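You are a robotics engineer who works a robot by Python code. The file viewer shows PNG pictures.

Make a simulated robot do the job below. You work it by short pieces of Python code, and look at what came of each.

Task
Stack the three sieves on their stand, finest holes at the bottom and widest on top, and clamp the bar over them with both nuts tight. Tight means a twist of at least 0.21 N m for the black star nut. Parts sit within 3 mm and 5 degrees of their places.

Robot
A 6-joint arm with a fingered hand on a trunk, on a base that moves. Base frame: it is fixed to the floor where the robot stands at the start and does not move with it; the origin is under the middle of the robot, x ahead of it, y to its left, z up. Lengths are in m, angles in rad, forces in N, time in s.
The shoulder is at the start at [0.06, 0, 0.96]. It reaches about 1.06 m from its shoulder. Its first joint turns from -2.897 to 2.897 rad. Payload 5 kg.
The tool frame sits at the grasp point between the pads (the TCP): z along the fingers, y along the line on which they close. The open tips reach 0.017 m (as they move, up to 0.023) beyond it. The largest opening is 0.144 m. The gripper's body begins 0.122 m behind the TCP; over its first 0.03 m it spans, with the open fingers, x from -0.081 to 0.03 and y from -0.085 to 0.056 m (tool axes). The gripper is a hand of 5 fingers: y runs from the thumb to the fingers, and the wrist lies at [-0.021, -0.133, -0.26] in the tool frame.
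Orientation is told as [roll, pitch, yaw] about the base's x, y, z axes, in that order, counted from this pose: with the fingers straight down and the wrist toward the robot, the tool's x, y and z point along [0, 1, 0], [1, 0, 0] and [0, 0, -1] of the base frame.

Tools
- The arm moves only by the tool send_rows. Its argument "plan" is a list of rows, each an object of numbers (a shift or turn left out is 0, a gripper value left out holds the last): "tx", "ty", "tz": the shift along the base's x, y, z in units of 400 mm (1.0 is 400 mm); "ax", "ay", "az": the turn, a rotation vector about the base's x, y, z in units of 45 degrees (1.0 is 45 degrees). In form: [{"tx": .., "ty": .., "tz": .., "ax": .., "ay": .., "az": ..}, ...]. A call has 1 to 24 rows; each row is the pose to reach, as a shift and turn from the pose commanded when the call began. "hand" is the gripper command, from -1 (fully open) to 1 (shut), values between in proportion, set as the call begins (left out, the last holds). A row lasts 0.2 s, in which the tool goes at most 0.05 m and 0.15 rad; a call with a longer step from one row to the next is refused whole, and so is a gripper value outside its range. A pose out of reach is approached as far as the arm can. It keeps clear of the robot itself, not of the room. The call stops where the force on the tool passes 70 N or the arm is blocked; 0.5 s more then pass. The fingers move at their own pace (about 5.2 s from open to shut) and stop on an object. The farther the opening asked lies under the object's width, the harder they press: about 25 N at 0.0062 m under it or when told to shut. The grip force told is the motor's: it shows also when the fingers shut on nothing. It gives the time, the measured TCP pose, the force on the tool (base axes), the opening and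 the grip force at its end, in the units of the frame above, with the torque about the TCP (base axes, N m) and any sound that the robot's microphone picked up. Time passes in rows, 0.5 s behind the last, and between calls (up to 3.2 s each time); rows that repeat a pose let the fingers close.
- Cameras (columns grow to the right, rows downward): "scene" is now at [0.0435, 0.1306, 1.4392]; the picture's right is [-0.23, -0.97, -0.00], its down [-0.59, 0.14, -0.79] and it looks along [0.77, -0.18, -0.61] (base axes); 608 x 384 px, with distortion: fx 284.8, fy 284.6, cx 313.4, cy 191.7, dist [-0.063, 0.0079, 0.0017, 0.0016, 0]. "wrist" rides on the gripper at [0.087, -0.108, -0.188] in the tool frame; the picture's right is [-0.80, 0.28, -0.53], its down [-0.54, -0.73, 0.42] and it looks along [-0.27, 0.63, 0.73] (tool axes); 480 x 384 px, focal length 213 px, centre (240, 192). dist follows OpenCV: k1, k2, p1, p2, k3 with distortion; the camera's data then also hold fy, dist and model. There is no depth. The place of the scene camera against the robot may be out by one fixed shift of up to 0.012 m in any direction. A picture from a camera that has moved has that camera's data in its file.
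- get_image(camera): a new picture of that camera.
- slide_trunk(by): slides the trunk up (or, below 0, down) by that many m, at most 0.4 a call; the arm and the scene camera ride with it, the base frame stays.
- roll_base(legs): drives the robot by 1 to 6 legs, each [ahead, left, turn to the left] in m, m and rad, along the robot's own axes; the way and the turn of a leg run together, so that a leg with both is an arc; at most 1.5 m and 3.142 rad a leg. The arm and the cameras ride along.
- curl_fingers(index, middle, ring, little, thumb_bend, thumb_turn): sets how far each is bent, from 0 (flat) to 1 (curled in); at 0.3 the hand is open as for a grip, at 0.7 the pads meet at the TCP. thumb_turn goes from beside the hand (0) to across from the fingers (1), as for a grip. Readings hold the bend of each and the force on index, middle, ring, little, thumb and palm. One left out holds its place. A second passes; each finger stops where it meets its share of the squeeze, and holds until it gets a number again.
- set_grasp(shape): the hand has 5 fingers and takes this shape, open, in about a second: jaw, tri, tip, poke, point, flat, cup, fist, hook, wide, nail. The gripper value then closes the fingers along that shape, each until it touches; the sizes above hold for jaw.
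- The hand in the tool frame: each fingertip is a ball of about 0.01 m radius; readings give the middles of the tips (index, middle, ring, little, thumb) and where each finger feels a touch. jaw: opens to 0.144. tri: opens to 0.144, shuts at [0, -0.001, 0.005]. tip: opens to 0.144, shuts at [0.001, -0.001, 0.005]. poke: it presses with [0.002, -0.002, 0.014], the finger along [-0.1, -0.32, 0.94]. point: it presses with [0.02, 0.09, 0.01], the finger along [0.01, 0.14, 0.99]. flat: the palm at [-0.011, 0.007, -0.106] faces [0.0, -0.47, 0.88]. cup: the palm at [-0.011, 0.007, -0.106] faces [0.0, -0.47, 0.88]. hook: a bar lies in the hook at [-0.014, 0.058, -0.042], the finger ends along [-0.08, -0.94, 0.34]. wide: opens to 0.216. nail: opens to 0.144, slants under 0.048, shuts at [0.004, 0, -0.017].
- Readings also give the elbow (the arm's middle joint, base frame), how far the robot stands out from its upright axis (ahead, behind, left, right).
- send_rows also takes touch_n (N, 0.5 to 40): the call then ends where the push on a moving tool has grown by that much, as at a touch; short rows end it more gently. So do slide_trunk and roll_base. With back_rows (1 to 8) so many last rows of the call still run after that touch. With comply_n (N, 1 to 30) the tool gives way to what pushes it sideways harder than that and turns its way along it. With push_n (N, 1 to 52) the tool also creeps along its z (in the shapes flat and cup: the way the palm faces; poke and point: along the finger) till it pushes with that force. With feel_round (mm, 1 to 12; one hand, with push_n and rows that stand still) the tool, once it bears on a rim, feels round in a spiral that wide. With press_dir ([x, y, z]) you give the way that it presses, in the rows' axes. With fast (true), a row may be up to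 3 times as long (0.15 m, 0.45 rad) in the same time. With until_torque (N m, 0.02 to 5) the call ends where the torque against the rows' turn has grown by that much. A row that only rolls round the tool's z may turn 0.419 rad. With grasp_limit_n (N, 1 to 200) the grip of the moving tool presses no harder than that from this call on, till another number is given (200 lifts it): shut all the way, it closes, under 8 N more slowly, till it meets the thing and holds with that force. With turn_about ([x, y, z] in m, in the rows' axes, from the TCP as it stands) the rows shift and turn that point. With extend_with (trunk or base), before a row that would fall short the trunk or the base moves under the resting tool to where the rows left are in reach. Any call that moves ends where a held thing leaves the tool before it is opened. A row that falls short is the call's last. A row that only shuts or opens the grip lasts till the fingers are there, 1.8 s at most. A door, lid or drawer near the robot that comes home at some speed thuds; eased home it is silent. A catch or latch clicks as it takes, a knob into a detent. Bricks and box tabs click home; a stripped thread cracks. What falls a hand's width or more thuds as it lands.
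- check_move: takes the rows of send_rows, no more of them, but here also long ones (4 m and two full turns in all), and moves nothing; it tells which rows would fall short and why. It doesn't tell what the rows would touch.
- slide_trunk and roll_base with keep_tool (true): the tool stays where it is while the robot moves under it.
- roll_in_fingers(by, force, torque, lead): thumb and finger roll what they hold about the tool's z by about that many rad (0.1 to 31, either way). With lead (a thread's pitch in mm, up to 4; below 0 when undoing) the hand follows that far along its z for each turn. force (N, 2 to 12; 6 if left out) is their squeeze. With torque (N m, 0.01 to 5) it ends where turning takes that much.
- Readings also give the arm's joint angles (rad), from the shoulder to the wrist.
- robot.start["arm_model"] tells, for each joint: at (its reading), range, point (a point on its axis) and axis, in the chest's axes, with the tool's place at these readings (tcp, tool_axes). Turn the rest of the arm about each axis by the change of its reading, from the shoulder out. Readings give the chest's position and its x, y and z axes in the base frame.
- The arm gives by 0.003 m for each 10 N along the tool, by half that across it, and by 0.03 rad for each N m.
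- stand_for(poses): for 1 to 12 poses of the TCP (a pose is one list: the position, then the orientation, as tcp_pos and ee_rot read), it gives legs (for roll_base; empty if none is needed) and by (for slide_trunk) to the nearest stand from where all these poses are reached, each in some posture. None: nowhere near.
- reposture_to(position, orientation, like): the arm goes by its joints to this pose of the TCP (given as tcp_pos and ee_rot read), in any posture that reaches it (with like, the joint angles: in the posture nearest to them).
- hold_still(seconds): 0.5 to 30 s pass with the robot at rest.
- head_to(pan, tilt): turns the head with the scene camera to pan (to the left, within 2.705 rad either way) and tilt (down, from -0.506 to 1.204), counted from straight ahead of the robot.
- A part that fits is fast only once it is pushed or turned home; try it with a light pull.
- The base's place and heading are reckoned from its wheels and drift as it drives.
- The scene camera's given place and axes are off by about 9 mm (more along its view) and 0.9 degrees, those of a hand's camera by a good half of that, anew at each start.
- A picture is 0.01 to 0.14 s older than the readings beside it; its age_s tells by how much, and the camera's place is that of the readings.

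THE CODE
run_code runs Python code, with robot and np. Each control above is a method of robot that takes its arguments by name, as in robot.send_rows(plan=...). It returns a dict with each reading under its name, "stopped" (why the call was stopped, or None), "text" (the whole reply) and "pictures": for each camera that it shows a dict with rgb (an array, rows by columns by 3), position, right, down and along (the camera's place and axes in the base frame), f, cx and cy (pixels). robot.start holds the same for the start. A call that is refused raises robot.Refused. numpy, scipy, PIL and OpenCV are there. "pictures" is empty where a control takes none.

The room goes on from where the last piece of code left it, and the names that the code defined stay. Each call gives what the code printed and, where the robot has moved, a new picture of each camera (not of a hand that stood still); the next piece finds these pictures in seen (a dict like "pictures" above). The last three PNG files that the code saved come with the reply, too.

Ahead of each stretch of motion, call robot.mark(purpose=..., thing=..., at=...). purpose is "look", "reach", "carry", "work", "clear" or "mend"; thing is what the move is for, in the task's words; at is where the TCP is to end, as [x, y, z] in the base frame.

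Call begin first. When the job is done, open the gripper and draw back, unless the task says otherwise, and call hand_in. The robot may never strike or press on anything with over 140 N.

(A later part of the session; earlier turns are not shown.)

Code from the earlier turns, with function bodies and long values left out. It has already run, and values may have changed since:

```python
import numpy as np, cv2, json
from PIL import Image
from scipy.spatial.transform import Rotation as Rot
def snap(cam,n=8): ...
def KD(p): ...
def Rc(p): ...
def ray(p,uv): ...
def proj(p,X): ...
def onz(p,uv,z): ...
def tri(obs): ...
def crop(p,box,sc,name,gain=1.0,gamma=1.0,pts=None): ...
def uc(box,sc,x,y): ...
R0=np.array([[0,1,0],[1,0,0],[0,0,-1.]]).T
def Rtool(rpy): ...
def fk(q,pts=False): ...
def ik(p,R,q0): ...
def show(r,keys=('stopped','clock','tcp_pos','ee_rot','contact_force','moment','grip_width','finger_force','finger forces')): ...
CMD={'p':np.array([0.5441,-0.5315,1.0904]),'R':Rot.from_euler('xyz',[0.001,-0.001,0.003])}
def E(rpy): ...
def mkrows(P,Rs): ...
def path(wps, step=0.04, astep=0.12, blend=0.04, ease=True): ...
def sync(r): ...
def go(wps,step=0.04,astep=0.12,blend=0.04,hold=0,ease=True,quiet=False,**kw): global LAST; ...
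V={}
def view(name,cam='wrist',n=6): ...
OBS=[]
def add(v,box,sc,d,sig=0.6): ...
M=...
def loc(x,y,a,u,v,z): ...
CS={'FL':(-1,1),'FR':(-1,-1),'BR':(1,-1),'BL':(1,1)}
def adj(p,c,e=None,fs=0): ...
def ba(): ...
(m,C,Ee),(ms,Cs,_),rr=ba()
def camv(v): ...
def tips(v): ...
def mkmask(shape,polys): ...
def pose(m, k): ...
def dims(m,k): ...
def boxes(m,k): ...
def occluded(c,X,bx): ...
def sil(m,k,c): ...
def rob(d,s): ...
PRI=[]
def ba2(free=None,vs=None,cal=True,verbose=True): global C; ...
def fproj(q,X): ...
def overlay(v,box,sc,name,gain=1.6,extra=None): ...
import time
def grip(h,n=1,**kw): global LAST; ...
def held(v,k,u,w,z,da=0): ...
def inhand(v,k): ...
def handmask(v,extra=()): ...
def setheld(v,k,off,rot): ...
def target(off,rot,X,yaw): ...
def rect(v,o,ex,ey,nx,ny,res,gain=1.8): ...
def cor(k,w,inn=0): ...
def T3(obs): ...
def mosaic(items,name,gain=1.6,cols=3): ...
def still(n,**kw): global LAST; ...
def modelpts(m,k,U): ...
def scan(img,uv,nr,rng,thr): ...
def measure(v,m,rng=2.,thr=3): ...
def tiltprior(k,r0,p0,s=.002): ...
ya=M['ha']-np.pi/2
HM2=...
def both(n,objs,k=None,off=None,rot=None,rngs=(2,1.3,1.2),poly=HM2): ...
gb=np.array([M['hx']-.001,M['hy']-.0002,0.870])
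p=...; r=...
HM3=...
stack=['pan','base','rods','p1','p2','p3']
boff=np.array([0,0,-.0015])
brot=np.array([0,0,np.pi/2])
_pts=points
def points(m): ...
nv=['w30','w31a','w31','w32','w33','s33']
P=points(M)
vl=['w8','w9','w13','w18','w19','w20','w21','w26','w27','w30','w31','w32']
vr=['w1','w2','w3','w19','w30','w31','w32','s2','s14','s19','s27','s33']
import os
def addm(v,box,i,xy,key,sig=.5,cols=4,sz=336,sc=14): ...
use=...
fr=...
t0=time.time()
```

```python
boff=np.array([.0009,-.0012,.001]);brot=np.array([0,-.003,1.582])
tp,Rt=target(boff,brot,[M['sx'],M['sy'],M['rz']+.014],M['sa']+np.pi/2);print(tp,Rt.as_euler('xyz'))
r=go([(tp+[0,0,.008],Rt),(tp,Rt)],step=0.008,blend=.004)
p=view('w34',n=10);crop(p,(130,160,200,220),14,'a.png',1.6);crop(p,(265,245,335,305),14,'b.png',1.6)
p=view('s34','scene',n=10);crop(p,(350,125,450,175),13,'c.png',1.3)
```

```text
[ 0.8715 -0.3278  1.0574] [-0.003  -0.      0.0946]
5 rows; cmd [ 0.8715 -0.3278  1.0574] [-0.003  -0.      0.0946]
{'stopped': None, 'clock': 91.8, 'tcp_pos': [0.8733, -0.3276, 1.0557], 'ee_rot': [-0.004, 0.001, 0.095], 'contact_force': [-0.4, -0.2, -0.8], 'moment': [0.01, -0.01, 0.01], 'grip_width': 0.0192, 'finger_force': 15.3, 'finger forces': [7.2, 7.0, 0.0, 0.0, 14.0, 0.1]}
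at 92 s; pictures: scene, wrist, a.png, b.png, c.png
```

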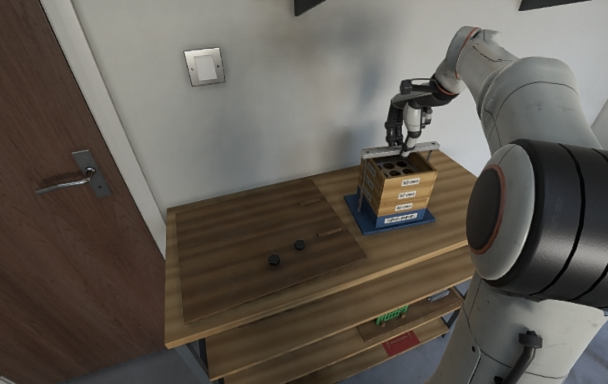

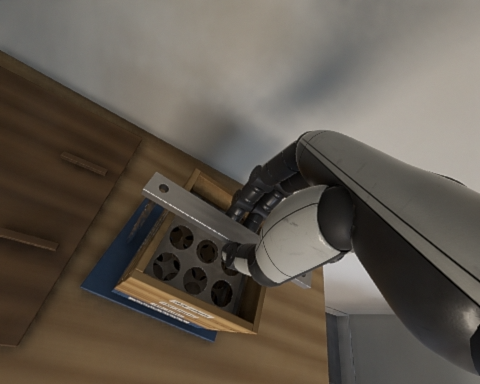

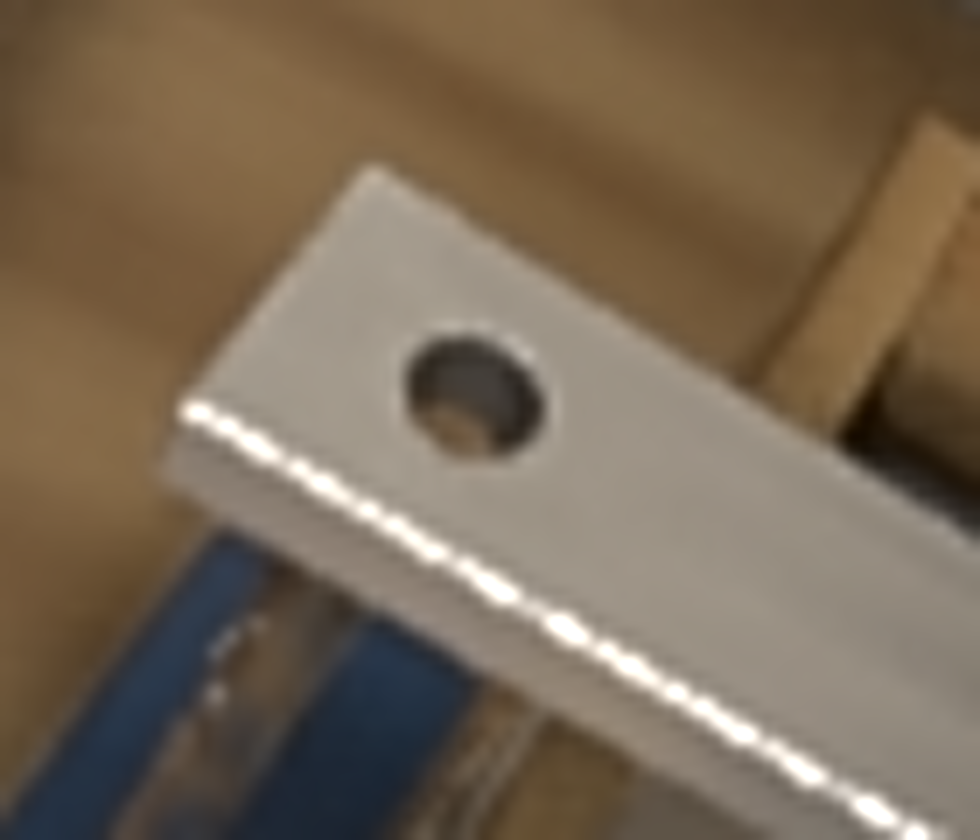

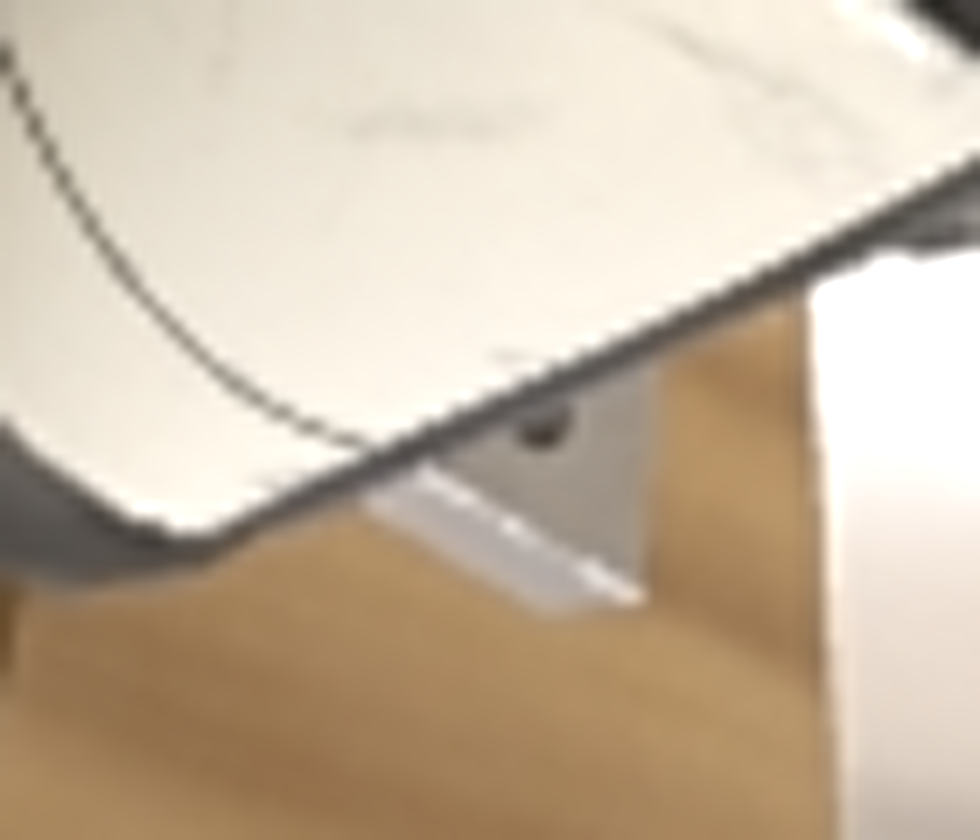

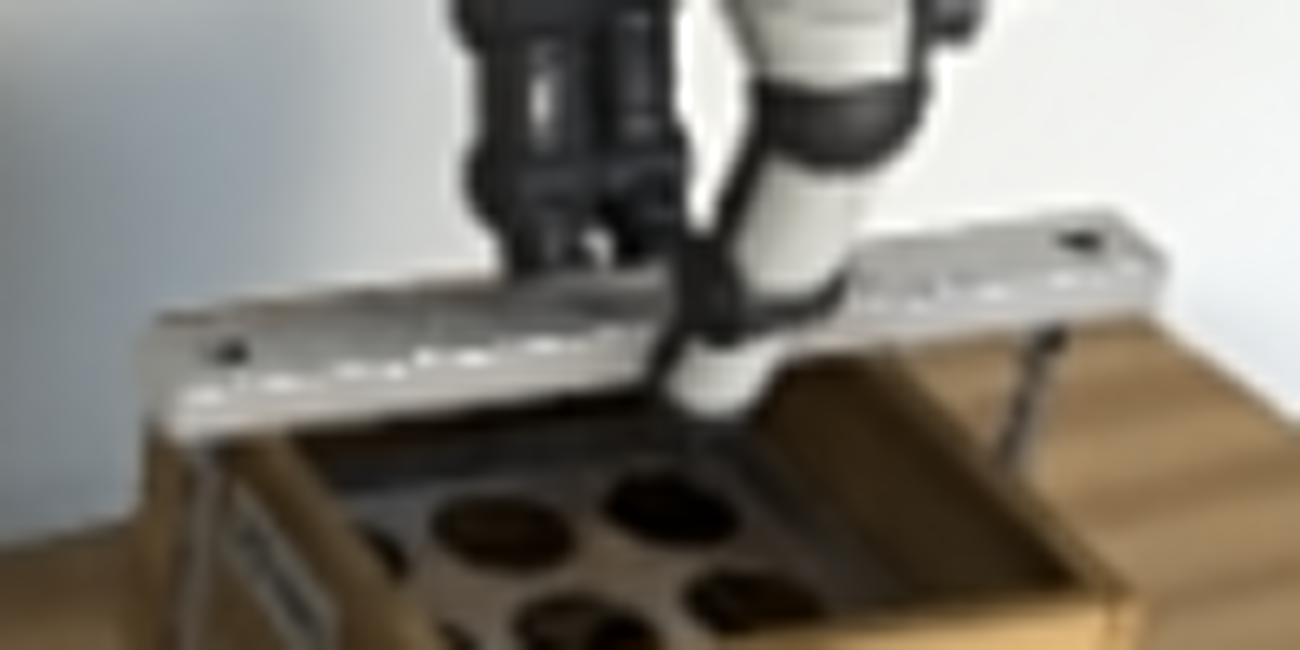

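```python
_pts2=points
def points(m):
    P=_pts2(m)
    for k in m:
        if k.startswith('xbar'):
            o,R=pose(m,k[1:])
            for c,(u,w) in CS.items(): P[k[1:]+c+'b']=o+R@[u*m['bl'],w*m['bw'],-.01]
    return P
def barfit(n):
    k='bar%d'%n;w,s_='w%d'%n,'s%d'%n
    V[w]['mask']=mkmask((384,480),[HM3,[(140,192),(157,168),(262,235),(228,248)],[(290,280),(312,268),(312,290)]]);handmask(s_)
    for v in(w,s_): V[v]['objs']=stack+[k];V[v]['skip']=['p1','p2',k]
    setheld(w,k,boff,brot);z0=M['z'+k]
    PRI.append(lambda m:np.array([m['r'+k]/.005,(m['z'+k]-z0)/.001,m['p'+k]/.01]))
    for rng in(2,1.2):
        for v in(w,s_): measure(v,M,rng)
        ba2(free=[a+k for a in 'xyzarp'],vs=[w,s_],cal=False,verbose=rng<1.3)
    PRI.pop();P=points(M);print(inhand(w,k));print('L',P[k+'L']-P['rodL'],'R',P[k+'R']-P['rodR'])
    for v,kk,uv,sg in OBS:
        if v in(w,s_): print(v,kk,(fproj(camv(v),P[kk][None])[0]-uv).round(2))
add('w34',(130,160),14,{'bar34L':(475,397)},.2);add('w34',(130,160),14,{'bar34BR':(371,160),'bar34BL':(178,408),'bar34BLb':(155,478)},.6)
add('w34',(265,245),14,{'bar34FL':(647,604),'bar34FLb':(552,619)},.4);add('w34',(265,245),14,{'bar34R':(537,403)},.8)
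add('s34',(350,125),13,{'bar34L':(229,353),'bar34R':(1080,240)},.3)
barfit(34)
```

```text
xbar34=0.8732(0.3) ybar34=-0.3313(0.2) zbar34=1.0578(0.5) abar34=1.6684(3.4) rbar34=0.0002(4.9) pbar34=0.0062(4.9)
cost 48.08529032016362
(array([-0.0002, -0.004 ,  0.0025]), array([-0.0004,  0.0028,  1.5734]), array([ 0.873 , -0.3273,  1.0552]), array([-0.0035,  0.0006,  0.095 ]))
L [ 0.0015 -0.0023  0.0128] R [-0.0001 -0.0025  0.014 ]
w34 bar34L [0.03 0.09]
w34 bar34BR [0.03 0.05]
w34 bar34BL [ 0.02 -0.24]
w34 bar34BLb [-0.35 -0.76]
w34 bar34FL [-0.25  0.1 ]
w34 bar34FLb [ 0.29 -0.25]
w34 bar34R [-0.42 -0.72]
s34 bar34L [-0.07  0.06]
s34 bar34R [0.28 0.26]
at 92 s; pictures: none, as the robot has not moved
```

```python
for v in('w1','w8','w9','w17','w18','w19','w26','w30','w31','w33','w34'):
    p=V[v];Rt_=Rtool(p['tr']);print(v,Rt_.T@(p['position']-p['tp']),Rot.from_matrix(Rt_.T@Rc(p)).as_rotvec(),Ee[v])
P=points(M)
overlay('w34',(70,150,340,360),5,'a.png',extra=[P['rodL'],P['rodR'],P['bar34L'],P['bar34R']])
rr_=robot.get_image(camera='wrist');print({k:v for k,v in rr_['pictures']['wrist'].items() if k!='rgb'},V['w34']['position'])
```

```text
w1 [ 0.0891 -0.1068 -0.189 ] [-0.613   0.7985  2.4838] [-0.0002 -0.0007  0.0002 -0.0006 -0.     -0.0012]
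w8 [ 0.0883 -0.1071 -0.1875] [-0.614   0.7971  2.4809] [ 0.0005 -0.0004  0.0005  0.0012 -0.001  -0.0016]
w9 [ 0.0885 -0.1048 -0.1878] [-0.6139  0.799   2.4836] [-0.0001 -0.0003  0.0002  0.0005  0.0001  0.0009]
w17 [ 0.0867 -0.1072 -0.1902] [-0.613   0.7997  2.4816] [ 0.0001  0.0005 -0.0006  0.0024 -0.0001 -0.0015]
w18 [ 0.0868 -0.1082 -0.1862] [-0.6111  0.8006  2.4809] [ 0.     -0.0002  0.0005  0.0005 -0.0002 -0.    ]
w19 [ 0.0882 -0.1064 -0.1893] [-0.6113  0.8009  2.4818] [-0.0002  0.0003 -0.0001  0.0004 -0.0002  0.001 ]
w26 [ 0.0874 -0.1057 -0.1886] [-0.6099  0.8003  2.4823] [-0.0001 -0.0003 -0.0001 -0.0016  0.0009 -0.0001]
w30 [ 0.0888 -0.1087 -0.1879] [-0.6135  0.802   2.4813] [ 0.      0.0003 -0.0006  0.0002  0.     -0.0008]
w31 [ 0.0887 -0.1089 -0.1872] [-0.6136  0.8031  2.4836] [-0.      0.0001 -0.001  -0.0006 -0.0001  0.0004]
w33 [ 0.0889 -0.1075 -0.1882] [-0.6108  0.8013  2.4821] [-0.0002  0.0001  0.0006 -0.0003  0.0001  0.    ]
w34 [ 0.0862 -0.1083 -0.1902] [-0.611   0.7998  2.4843] [-0.0003  0.0002 -0.0005  0.0006 -0.0003  0.    ]
{'position': array([ 0.7574, -0.2513,  1.2457]), 'right': array([ 0.3581, -0.7644,  0.5361]), 'down': array([-0.6724, -0.6095, -0.4199]), 'along': array([ 0.6478, -0.2101, -0.7323]), 'f': 213.2, 'cx': 240.0, 'cy': 192.0, 'age_s': 0.135} [ 0.7574 -0.2513  1.2457]
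at 92 s; pictures: a.png
```

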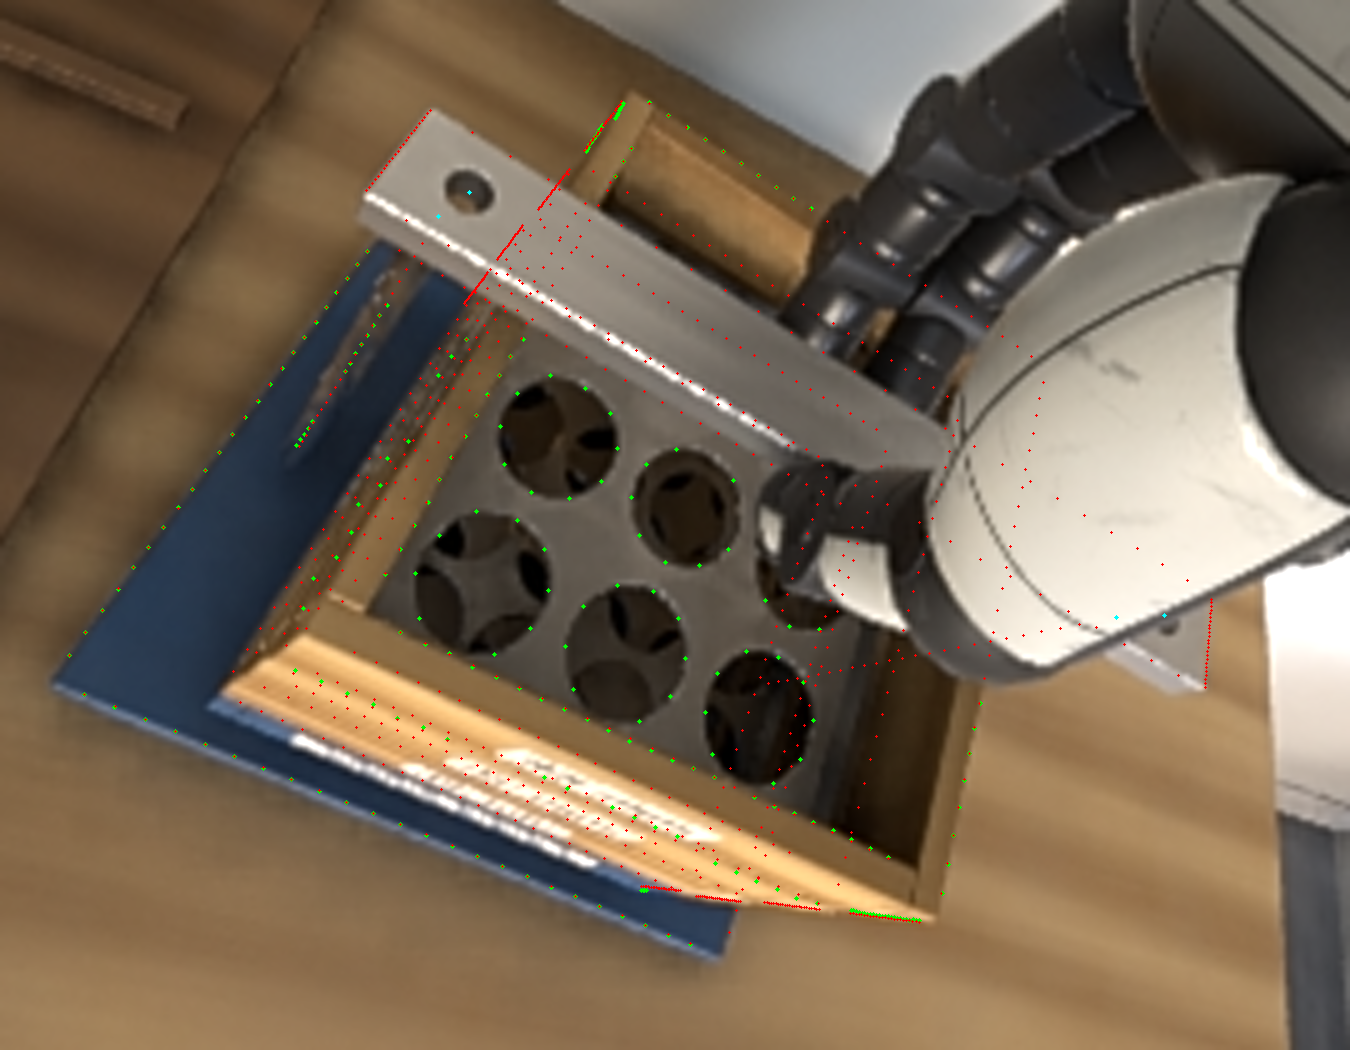

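```python
ws=[v for v in V if v[0]=='w' and 'tp' in V[v]]
CT=np.mean([Rtool(V[v]['tr']).T@(V[v]['position']-V[v]['tp']) for v in ws],0);CR=Rot.from_matrix([Rtool(V[v]['tr']).T@Rc(V[v]) for v in ws]).mean().as_matrix();print(CT)
def toolfrom(p,e=None):
    R=Rc(p);o=p['position']
    if e is not None: R=Rot.from_rotvec(e[3:]).as_matrix()@R;o=o+e[:3]
    Rt=R@CR.T;return o-Rt@CT,Rot.from_matrix(Rt@R0.T)
def now(): return toolfrom(robot.get_image(camera='wrist')['pictures']['wrist'])
def inhand(v,k):
    tp,Rt=toolfrom(V[v],Ee.get(v));o,R=pose(M,k);return Rt.inv().apply(o-tp),(Rt.inv()*Rot.from_matrix(R)).as_euler('xyz'),tp,Rt.as_euler('xyz')
def setheld(v,k,off,rot):
    tp,Rt=toolfrom(V[v],Ee.get(v));X=tp+Rt.apply(off);a=(Rt*E(rot)).as_euler('xyz');M.update({'x'+k:X[0],'y'+k:X[1],'z'+k:X[2],'r'+k:a[0],'p'+k:a[1],'a'+k:a[2]})
for n in(31,33,34): print(inhand('w%d'%n,'bar%d'%n))
boff,brot,_,_=inhand('w34','bar34')
def barerr():
    tp,Rt=now();P=points(M);o=tp+Rt.apply(boff);ex=(Rt*E(brot)).apply([1,0,0]);print('L',o+.095*ex-P['rodL'],'R',o-.095*ex-P['rodR'])
r=go([(CMD['p']+[-.0008,.0023,-.001],E([0,0,.006])*CMD['R'])],step=0.002,ease=False)
barerr()
```

```text
[ 0.0877 -0.1074 -0.1883]
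(array([ 0.0011, -0.0022,  0.001 ]), array([ 0.0009, -0.0021,  1.5539]), array([ 0.8644, -0.1182,  0.8684]), array([-0.0021, -0.0008, -1.3035]))
(array([ 0.0009, -0.0025,  0.0016]), array([ 0.0002, -0.0044,  1.5845]), array([ 0.8626, -0.3281,  1.0742]), array([0.0043, 0.0008, 0.0996]))
(array([ 0.0009, -0.0025,  0.0008]), array([-0.0011,  0.0039,  1.5747]), array([ 0.872 , -0.3288,  1.057 ]), array([-0.0024,  0.0013,  0.0937]))
2 rows; cmd [ 0.8707 -0.3255  1.0564] [-0.003  -0.      0.1006]
{'stopped': None, 'clock': 92.5, 'tcp_pos': [0.8716, -0.3251, 1.0555], 'ee_rot': [-0.005, 0.0, 0.092], 'contact_force': [0.0, -1.0, -2.1], 'moment': [-0.02, 0.0, 0.01], 'grip_width': 0.0192, 'finger_force': 15.0, 'finger forces': [7.1, 6.9, 0.0, 0.0, 14.0, 0.1]}
L [0.0002 0.0014 0.0106] R [-0.0014  0.0013  0.0118]
at 93 s; pictures: scene, wrist
```

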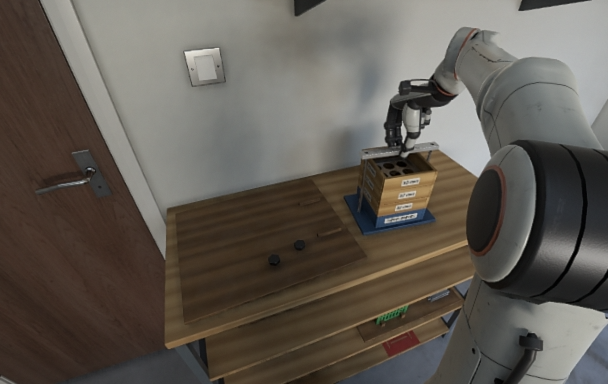

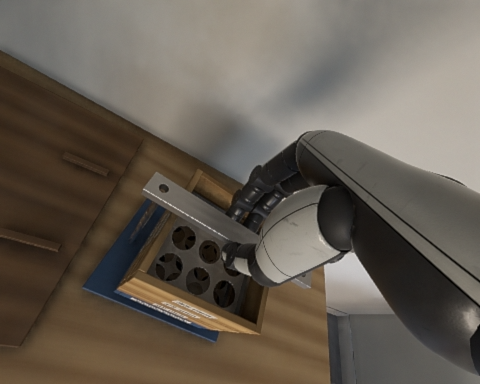

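```python
def shift(v0,v1,box):
    a=cv2.cvtColor(V[v0]['f32'],cv2.COLOR_RGB2GRAY)[box[1]:box[3],box[0]:box[2]];b=cv2.cvtColor(V[v1]['f32'],cv2.COLOR_RGB2GRAY)
    Wm=np.array([[1,0,box[0]],[0,1,box[1]]],np.float32);_,Wm=cv2.findTransformECC(a,b,Wm,cv2.MOTION_TRANSLATION,(3,100,1e-5),None,1);return Wm[:,2]-box[:2]
def barview(n):
    w,s_='w%d'%n,'s%d'%n;view(w,n=10);view(s_,'scene',n=10)
    dl=shift('w34',w,(156,181,172,196));dr=shift('w34',w,(298,279,313,291));sl=shift('s34',s_,(363,149,372,156));sr=shift('s34',s_,(428,141,438,147));print(dl,dr,sl,sr)
    for v,k,uv,sg in list(OBS):
        if v=='w34': OBS.append((w,k.replace('34',str(n)),uv+(dl if uv[0]<230 else dr),sg))
        if v=='s34': OBS.append((s_,k.replace('34',str(n)),uv+(sl if uv[0]<400 else sr),sg))
    barfit(n)
barview(35)
```

```text
[-0.0265  0.01  ] [0.0505 0.0063] [-0.996   0.6422] [-0.8757  0.6046]
xbar35=0.8721(0.3) ybar35=-0.3283(0.2) zbar35=1.0566(0.5) abar35=1.6686(3.4) rbar35=0.0002(4.9) pbar35=0.0066(4.9)
cost 45.61211305111159
(array([ 0.0008, -0.0026,  0.0009]), array([0.0002, 0.003 , 1.5754]), array([ 0.871 , -0.3258,  1.0557]), array([-0.0036, -0.0001,  0.0931]))
L [0.0004 0.0006 0.0117] R [-0.0011  0.0005  0.0129]
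w35 bar35L [0.05 0.1 ]
w35 bar35BR [0.02 0.05]
w35 bar35BL [ 0.01 -0.23]
w35 bar35BLb [-0.37 -0.73]
w35 bar35FL [-0.26  0.12]
w35 bar35FLb [ 0.28 -0.23]
w35 bar35R [-0.43 -0.71]
s35 bar35L [-0.12  0.04]
s35 bar35R [0.22 0.23]
at 93 s; pictures: none, as the robot has not moved
```

```python
c0=CMD['p'].copy();Rn=E([0,0,.002])*CMD['R']
r=go([(c0+[.0003,-.0006,-.001],Rn),(c0+[.0003,-.0006,-.029],Rn)],step=0.002,blend=.0005,ease=False,touch_n=4)
barerr();print([l for l in r['text'].split('\n') if 'touch' in l or 'sound' in l])
p=view('w36');crop(p,(80,150,340,384),5,'b.png',1.5)
p=view('s36','scene');crop(p,(345,115,455,195),11,'c.png',1.3)
```

```text
15 rows; cmd [ 0.8711 -0.3262  1.0307] [-0.002 -0.001  0.103]
{'stopped': "stopped in row 15: the force on the tool changed by as much as was asked; the commanded pose now lies on the row's line, as far along as the tool got", 'clock': 96.1, 'tcp_pos': [0.8711, -0.3262, 1.0307], 'ee_rot': [-0.002, -0.001, 0.103], 'contact_force': [-0.6, -0.5, 0.0], 'moment': [0.06, -0.02, -0.01], 'grip_width': 0.0192, 'finger_force': 14.4, 'finger forces': [7.3, 7.2, 0.1, 0.0, 14.6, 0.0]}
L [-0.0007 -0.0007 -0.0117] R [-0.0005 -0.0007 -0.0105]
['touch: [[0.0125, 0.0117, 0.006], [-0.0123, 0.0123, 0.0044], -, -, [-0.0015, -0.0122, 0.0043]]']
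at 96 s; pictures: scene, wrist, b.png, c.png
```

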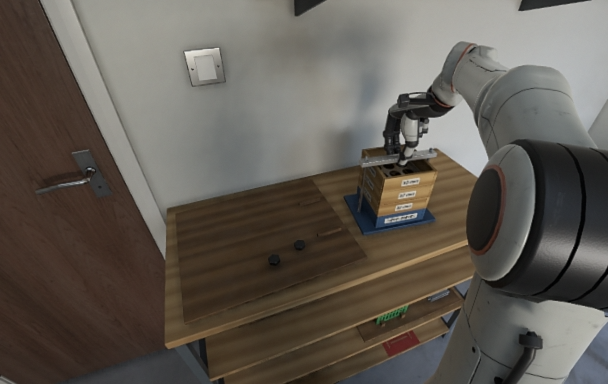

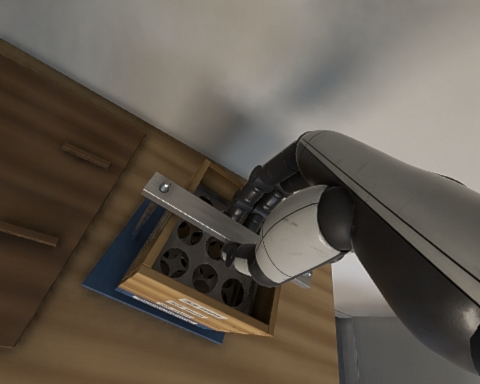

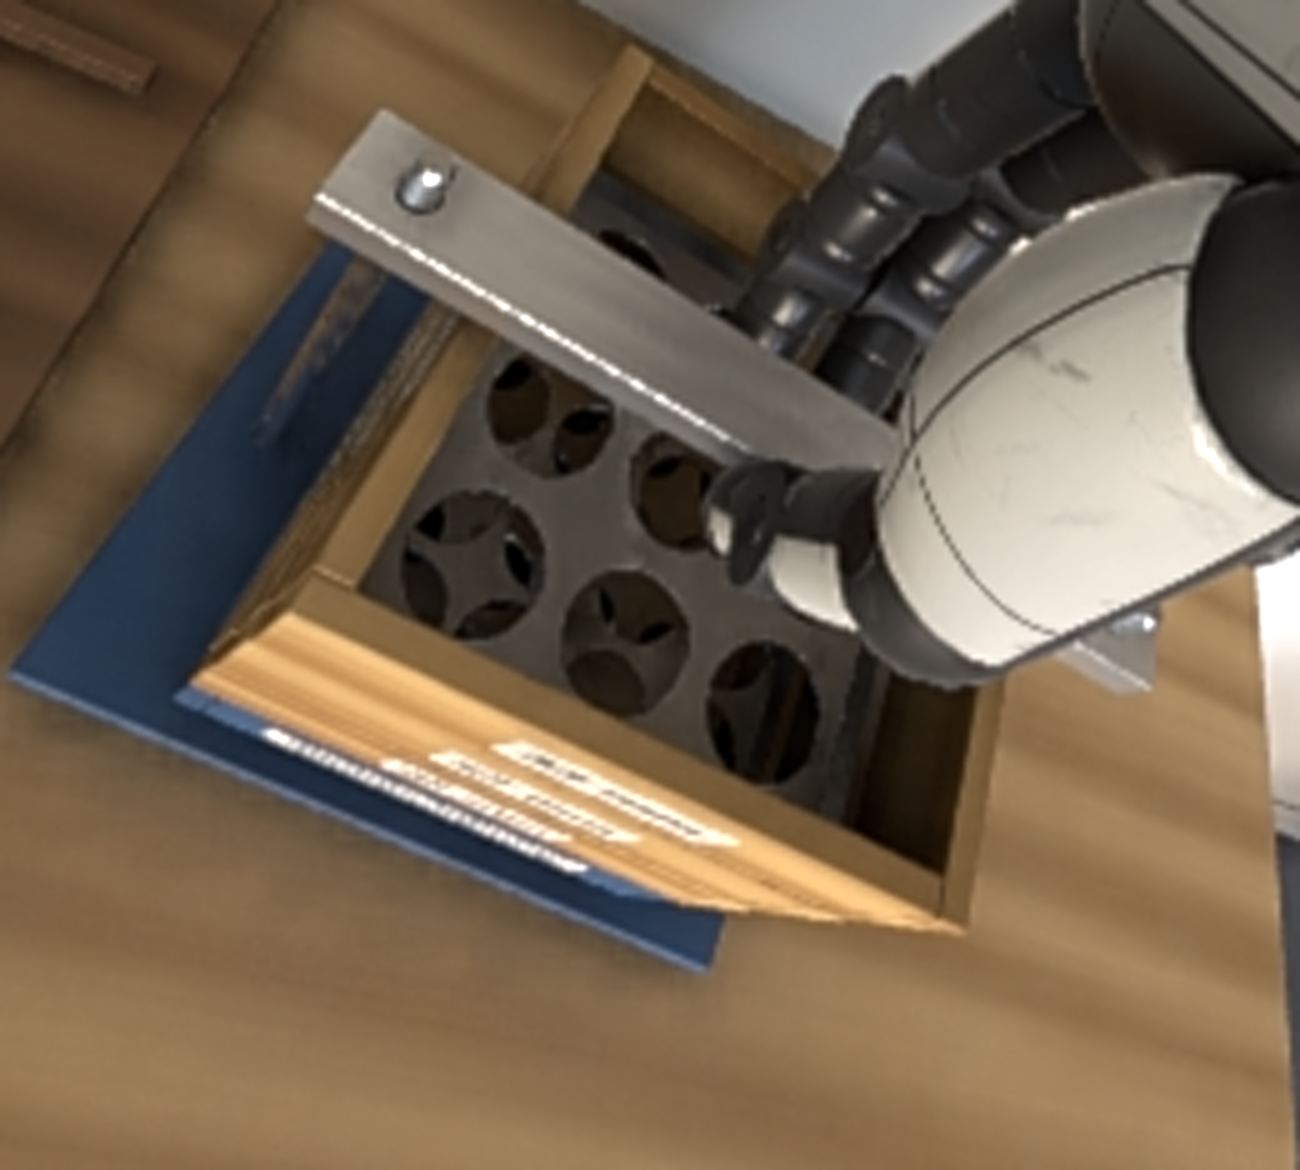

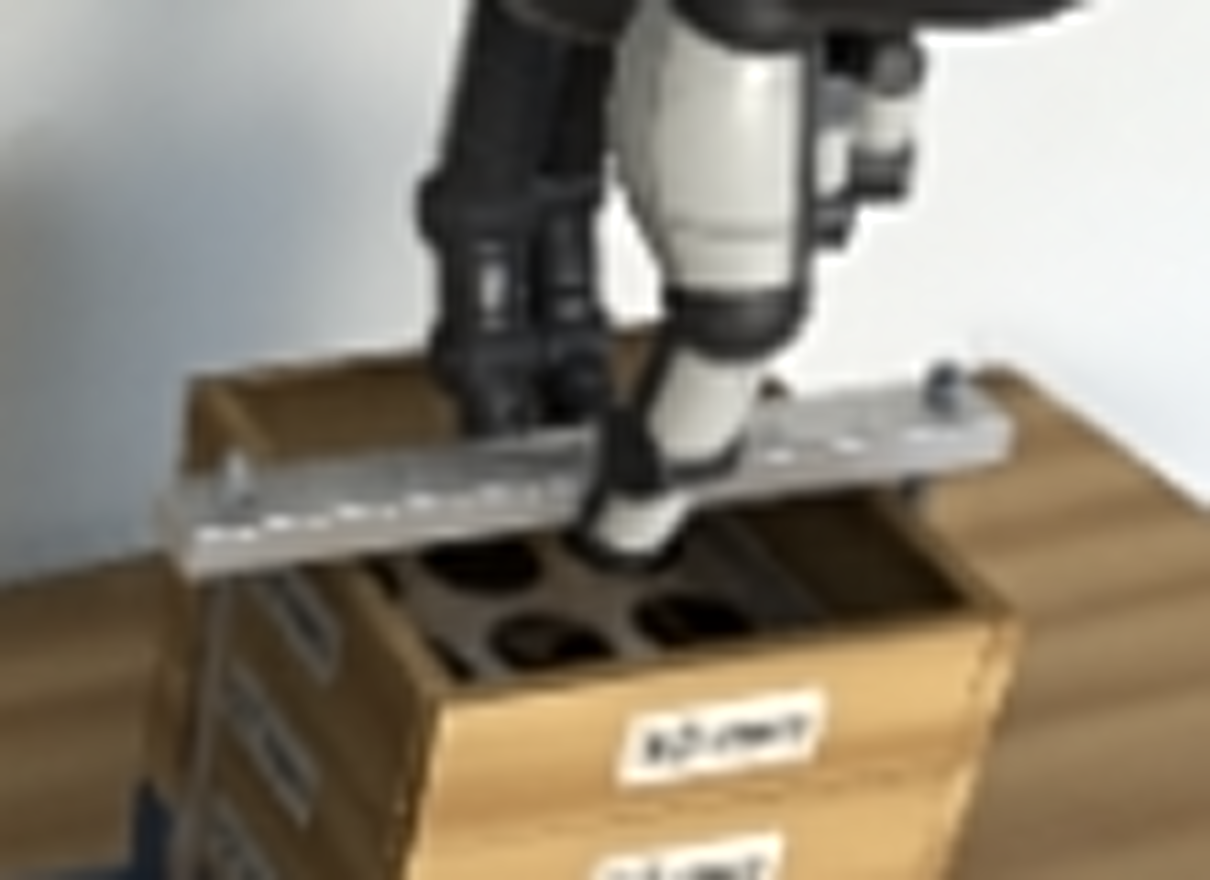

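```python
def sync(r=None):
    CMD['p'],CMD['R']=now()
robot.mark(purpose='clear',thing='the bar',at=[0.865,-0.32,1.082])
r=grip(0.36);sync()
r=go([(CMD['p']+[0,0,.03],[0,0,.10]),([0.865,-0.32,1.082],[0,0,.1])],step=0.025,blend=.012)
p=view('w37');crop(p,(80,150,340,384),4,'b.png',1.5)
P=points(M)
ims=[]
for k,vs in(('nutR',['w2','w3','w23','w25','s2']),('nutL',['w3','w7','w5','w0','s2'])):
    row=[]
    for v in vs:
        im=np.ascontiguousarray(rect(v,P[k]+[.03,.03,0],np.array([0,-1,0]),np.array([-1,0,0]),300,300,.0002,3.0));cv2.circle(im,(150,150),2,(255,0,0),-1);cv2.circle(im,(150,150),80,(255,0,0),1);row.append(im)
        print(k,v,camv(v)['position']-P[k])
    ims.append(np.hstack(row))
Image.fromarray(np.vstack(ims)).save('a.png')
mosaic([('w0',P['nutL'],12,16,[]),('w0',P['nutR'],12,16,[]),('w1',P['nutR'],12,16,[]),('s0',P['nutR'],12,16,[])],'c.png',3,cols=4);os.remove('/tmp/t.png')
```

```text
{'stopped': None, 'clock': 97.8, 'tcp_pos': [0.8714, -0.3262, 1.0302], 'ee_rot': [-0.004, 0.001, 0.103], 'contact_force': [0.5, 0.4, -0.1], 'moment': [-0.02, -0.02, -0.01], 'grip_width': 0.0448, 'finger_force': 0.1, 'finger forces': [0.1, 0.0, 0.0, 0.0, 0.0, 0.0]}
[[0.0122, 0.0328, 0.0058], [-0.0131, 0.0328, 0.0062], [-0.0358, -0.0105, -0.0804], [-0.0513, -0.0111, -0.0881], [-0.0003, -0.0338, 0.0041]] []
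4 rows; cmd [ 0.865 -0.32   1.082] [0.  0.  0.1]
{'stopped': None, 'clock': 99.1, 'tcp_pos': [0.8662, -0.3201, 1.0811], 'ee_rot': [-0.004, 0.0, 0.101], 'contact_force': [-0.4, -0.2, 0.3], 'moment': [0.0, 0.0, 0.0], 'grip_width': 0.0448, 'finger_force': 0.2, 'finger forces': [0.0, 0.0, 0.0, 0.0, 0.0, 0.0]}
nutR w2 [-0.1649 -0.236   0.438 ]
nutR w3 [-0.0718  0.0106  0.387 ]
nutR w23 [-0.1912  0.256   0.2451]
nutR w25 [-0.1162 -0.218   0.361 ]
nutR s2 [-0.4881  0.0281  0.5651]
nutL w3 [-0.032  -0.0561  0.387 ]
nutL w7 [-0.0016  0.0437  0.2775]
nutL w5 [0.007  0.0633 0.2455]
nutL w0 [-0.4961 -0.3112  0.417 ]
nutL s2 [-0.4483 -0.0387  0.5651]
w0 [97, 38, 121, 62] 16
w0 [131, 51, 155, 75] 16
w1 [0, 34, 24, 58] 16
s0 [307, 175, 331, 199] 16
at 99 s; pictures: scene, wrist, b.png, a.png, c.png
```

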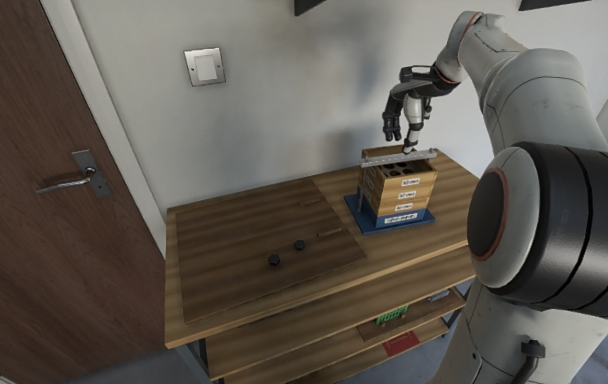

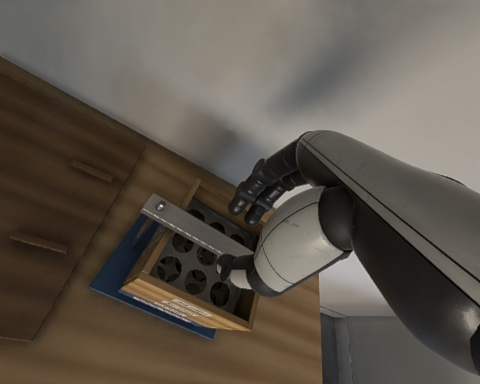

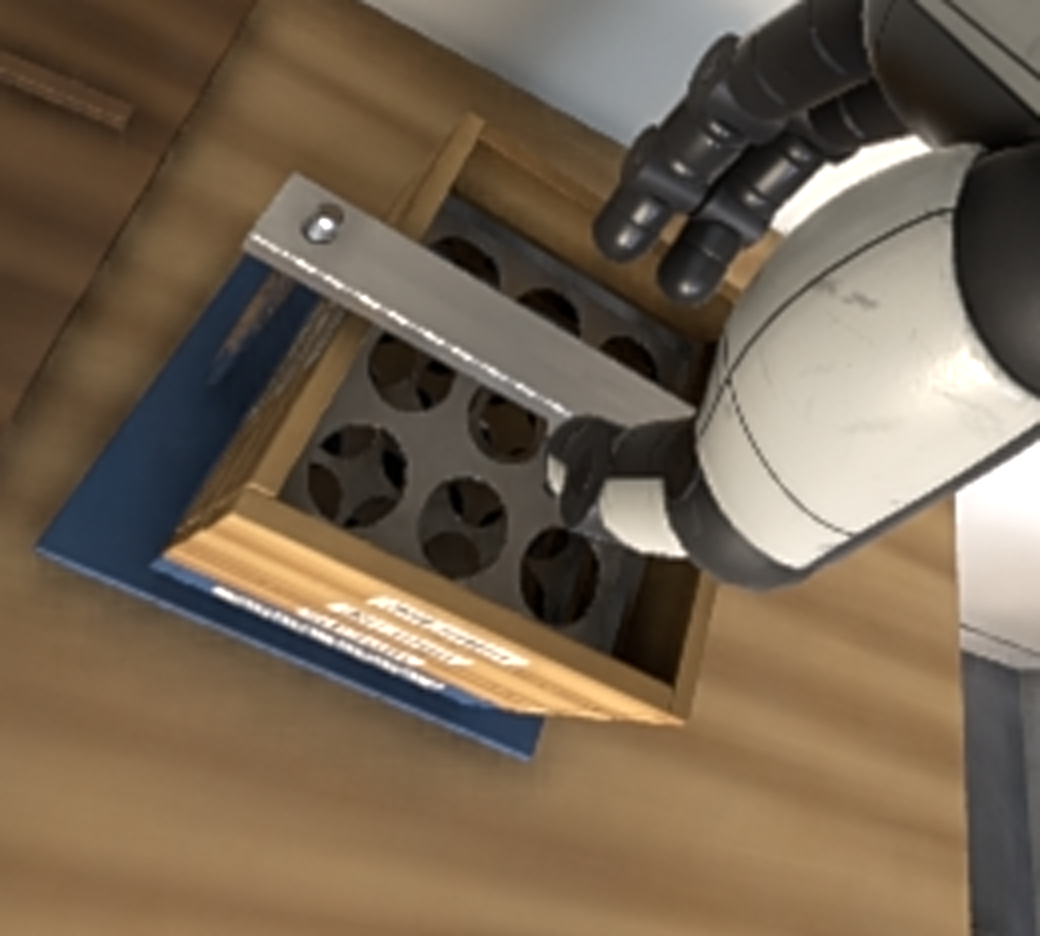

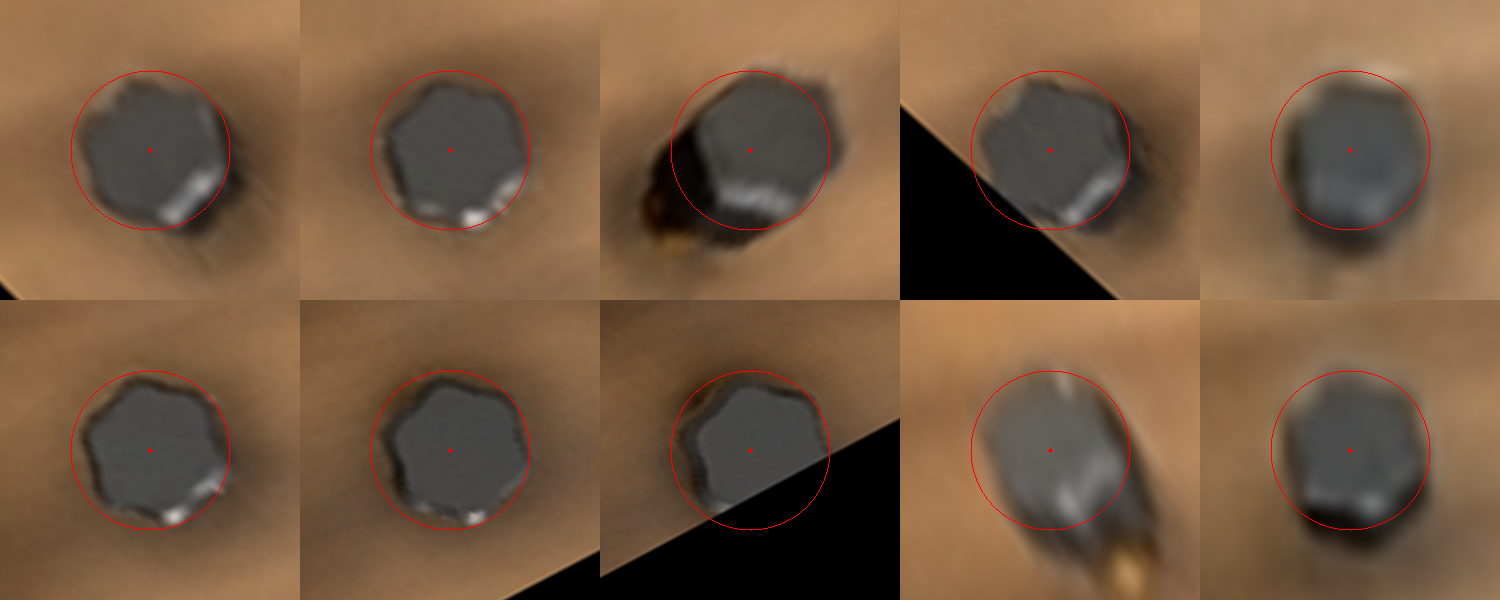

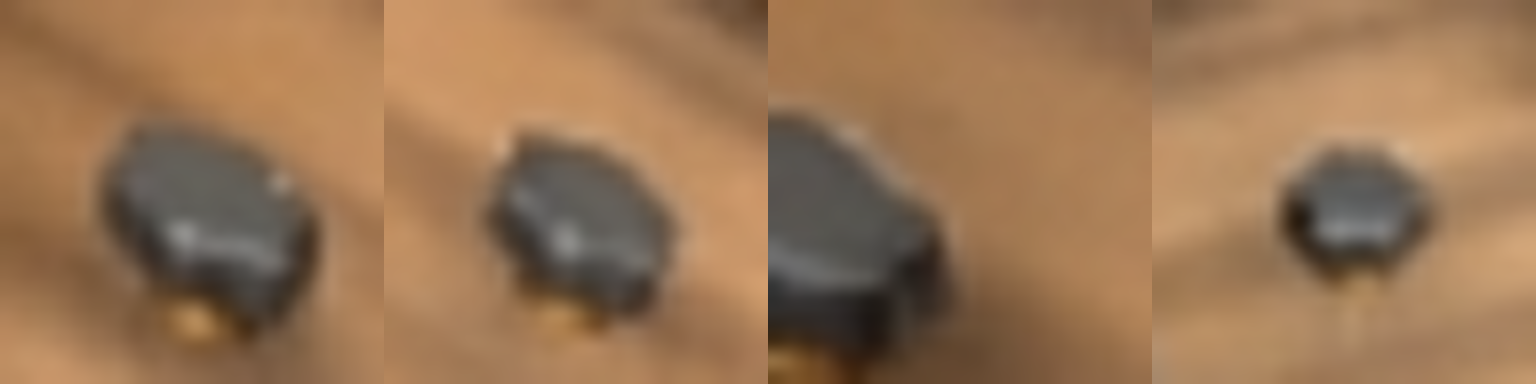

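```python
NR=np.array([0.7494,-0.0452,0.8675]);NL=np.array([0.7099,0.0218,0.8675]);ny=-0.30
robot.mark(purpose='reach',thing='the first star nut',at=NR.round(3).tolist())
r=LAST=robot.set_grasp(shape='tip');print(r['fingertips'],r['bend'],r['grip_width'])
r=go([([0.80,-0.20,1.085],[0,0,-.05]),([0.755,-0.06,0.99],[0,0,ny]),([NR[0],NR[1],0.95],[0,0,ny]),([NR[0],NR[1],0.90],[0,0,ny])],step=0.035,blend=.05,hand=0.40);print(r['fingertips'],now()[0],now()[1].as_euler('xyz'))
def topview(v,X,gain=3.,rad=.015,half=.03,res=.0001):
    n=int(2*half/res);im=np.ascontiguousarray(rect(v,np.array(X)+[half,half,0],np.array([0,-1,0]),np.array([-1,0,0]),n,n,res,gain));cv2.circle(im,(n//2,n//2),2,(255,0,0),-1);cv2.circle(im,(n//2,n//2),int(rad/res),(255,0,0),1);return im
p=view('w38');crop(p,(160,160,300,300),7,'b.png',2.2,pts=fproj(camv('w38'),np.r_[tips('w38'),[NR]]))
Image.fromarray(np.hstack([topview('w38',NR),topview('w38',NL)])).save('a.png')
o,d=ray(camv('s33'),(475,16));print('wrist top',o+d*np.linalg.norm(np.array([.735,-.35])-o[:2])/np.linalg.norm(d[:2]),V['s33']['tp'])
```

```text
[[0.0011, 0.0797, 0.004], [-0.013, -0.0055, -0.0639], [-0.0346, -0.0101, -0.0786], [-0.0509, -0.0118, -0.0876], [0.0002, -0.0807, 0.0032]] [0.31, 0.92, 0.95, 0.96, 0.34, 0.98] 0.13
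13 rows; cmd [ 0.7494 -0.0452  0.9   ] [ 0.   0.  -0.3]
{'stopped': None, 'clock': 103.7, 'tcp_pos': [0.7496, -0.0436, 0.899], 'ee_rot': [-0.006, 0.0, -0.301], 'contact_force': [0.7, -0.4, -0.1], 'moment': [0.01, 0.02, -0.03], 'grip_width': 0.0441, 'finger_force': 0.0, 'finger forces': [0.1, 0.0, 0.0, 0.1, 0.1, 0.0]}
[[-0.0002, 0.0315, 0.0073], [-0.0114, -0.0054, -0.067], [-0.0346, -0.0101, -0.0786], [-0.0509, -0.0118, -0.0876], [0.0, -0.0328, 0.0043]] [ 0.749  -0.0431  0.8987] [-0.0039 -0.0001 -0.3011]
wrist top [ 0.7398 -0.3431  1.3773] [ 0.863  -0.3294  1.0736]
at 104 s; pictures: scene, wrist, b.png, a.png
```

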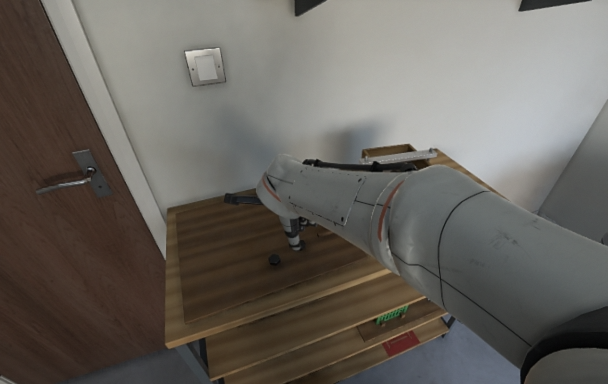

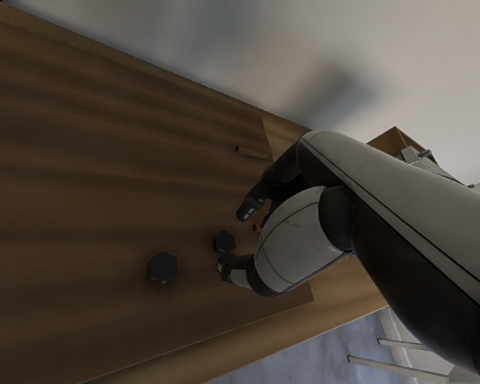

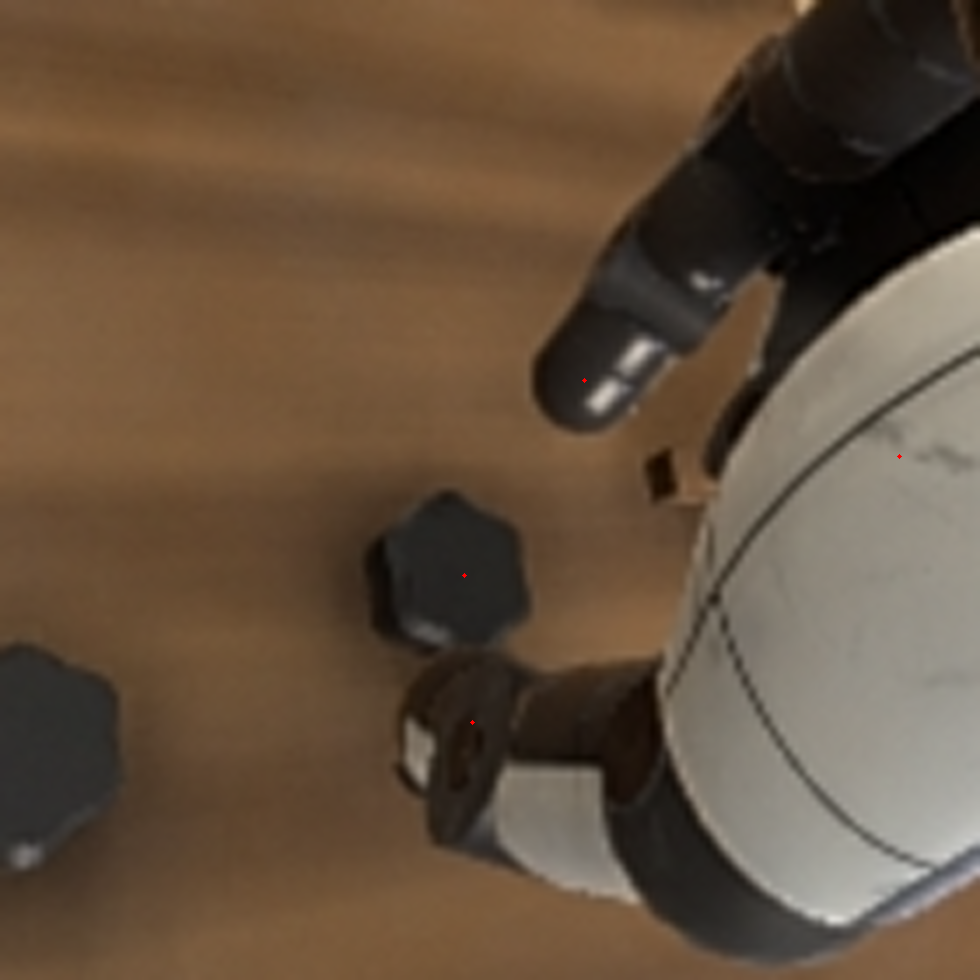

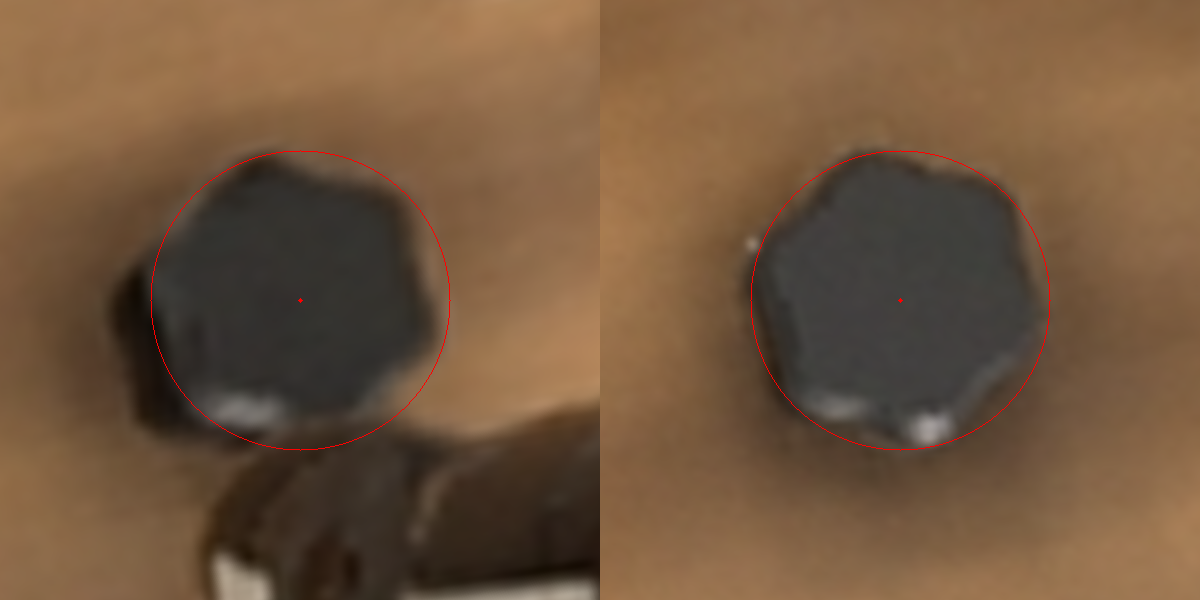

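```python
NR=np.array([0.7499,-0.0447,0.8675])
CMD['p']=CMD['p']+[-.0003,.0016,-.001];CMD['R']=CMD['R']*E([-.003,0,0])
r=go([(NR+[0,0,.0005],[0,0,ny])],step=0.015,touch_n=4);print(now()[0],now()[1].as_euler('xyz'))
if not r['stopped'] and np.linalg.norm(now()[0]-NR)<.0025:
    view('w39a')
    r=grip(1,grasp_limit_n=12)
    p=view('w39');crop(p,(180,180,290,280),9,'b.png',2.2,pts=fproj(camv('w39'),[NR]))
    Image.fromarray(np.hstack([topview('w39a',NR),topview('w39',NR)])).save('a.png');print(now()[0],now()[1].as_euler('xyz'))
```

```text
4 rows; cmd [ 0.7499 -0.0447  0.868 ] [ 0.   0.  -0.3]
{'stopped': None, 'clock': 105.3, 'tcp_pos': [0.7501, -0.0467, 0.8688], 'ee_rot': [0.002, -0.004, -0.303], 'contact_force': [0.6, 1.0, 0.3], 'moment': [-0.01, 0.01, 0.02], 'grip_width': 0.0441, 'finger_force': 0.1, 'finger forces': [0.0, 0.0, 0.0, 0.1, 0.0, 0.0]}
[ 0.7511 -0.0462  0.8684] [ 0.0027 -0.0053 -0.3015]
{'stopped': None, 'clock': 107.0, 'tcp_pos': [0.7506, -0.0462, 0.8685], 'ee_rot': [0.002, -0.006, -0.303], 'contact_force': [0.0, -0.3, 0.4], 'moment': [-0.02, 0.01, -0.04], 'grip_width': 0.0271, 'finger_force': 12.0, 'finger forces': [10.4, 0.0, 0.0, 0.0, 10.4, 0.1]}
[[0.0008, 0.0211, 0.0052], [-0.0118, -0.0046, -0.0769], [-0.0349, -0.0097, -0.0867], [-0.0509, -0.0105, -0.0951], [0.0003, -0.0249, 0.0035]] ['touch: [[0.0012, 0.0137, 0.0044], -, -, -, [-0.0015, -0.0155, 0.0043]]']
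[ 0.7522 -0.0455  0.8678] [ 0.0048 -0.0048 -0.3018]
at 107 s; pictures: scene, wrist, b.png, a.png
```

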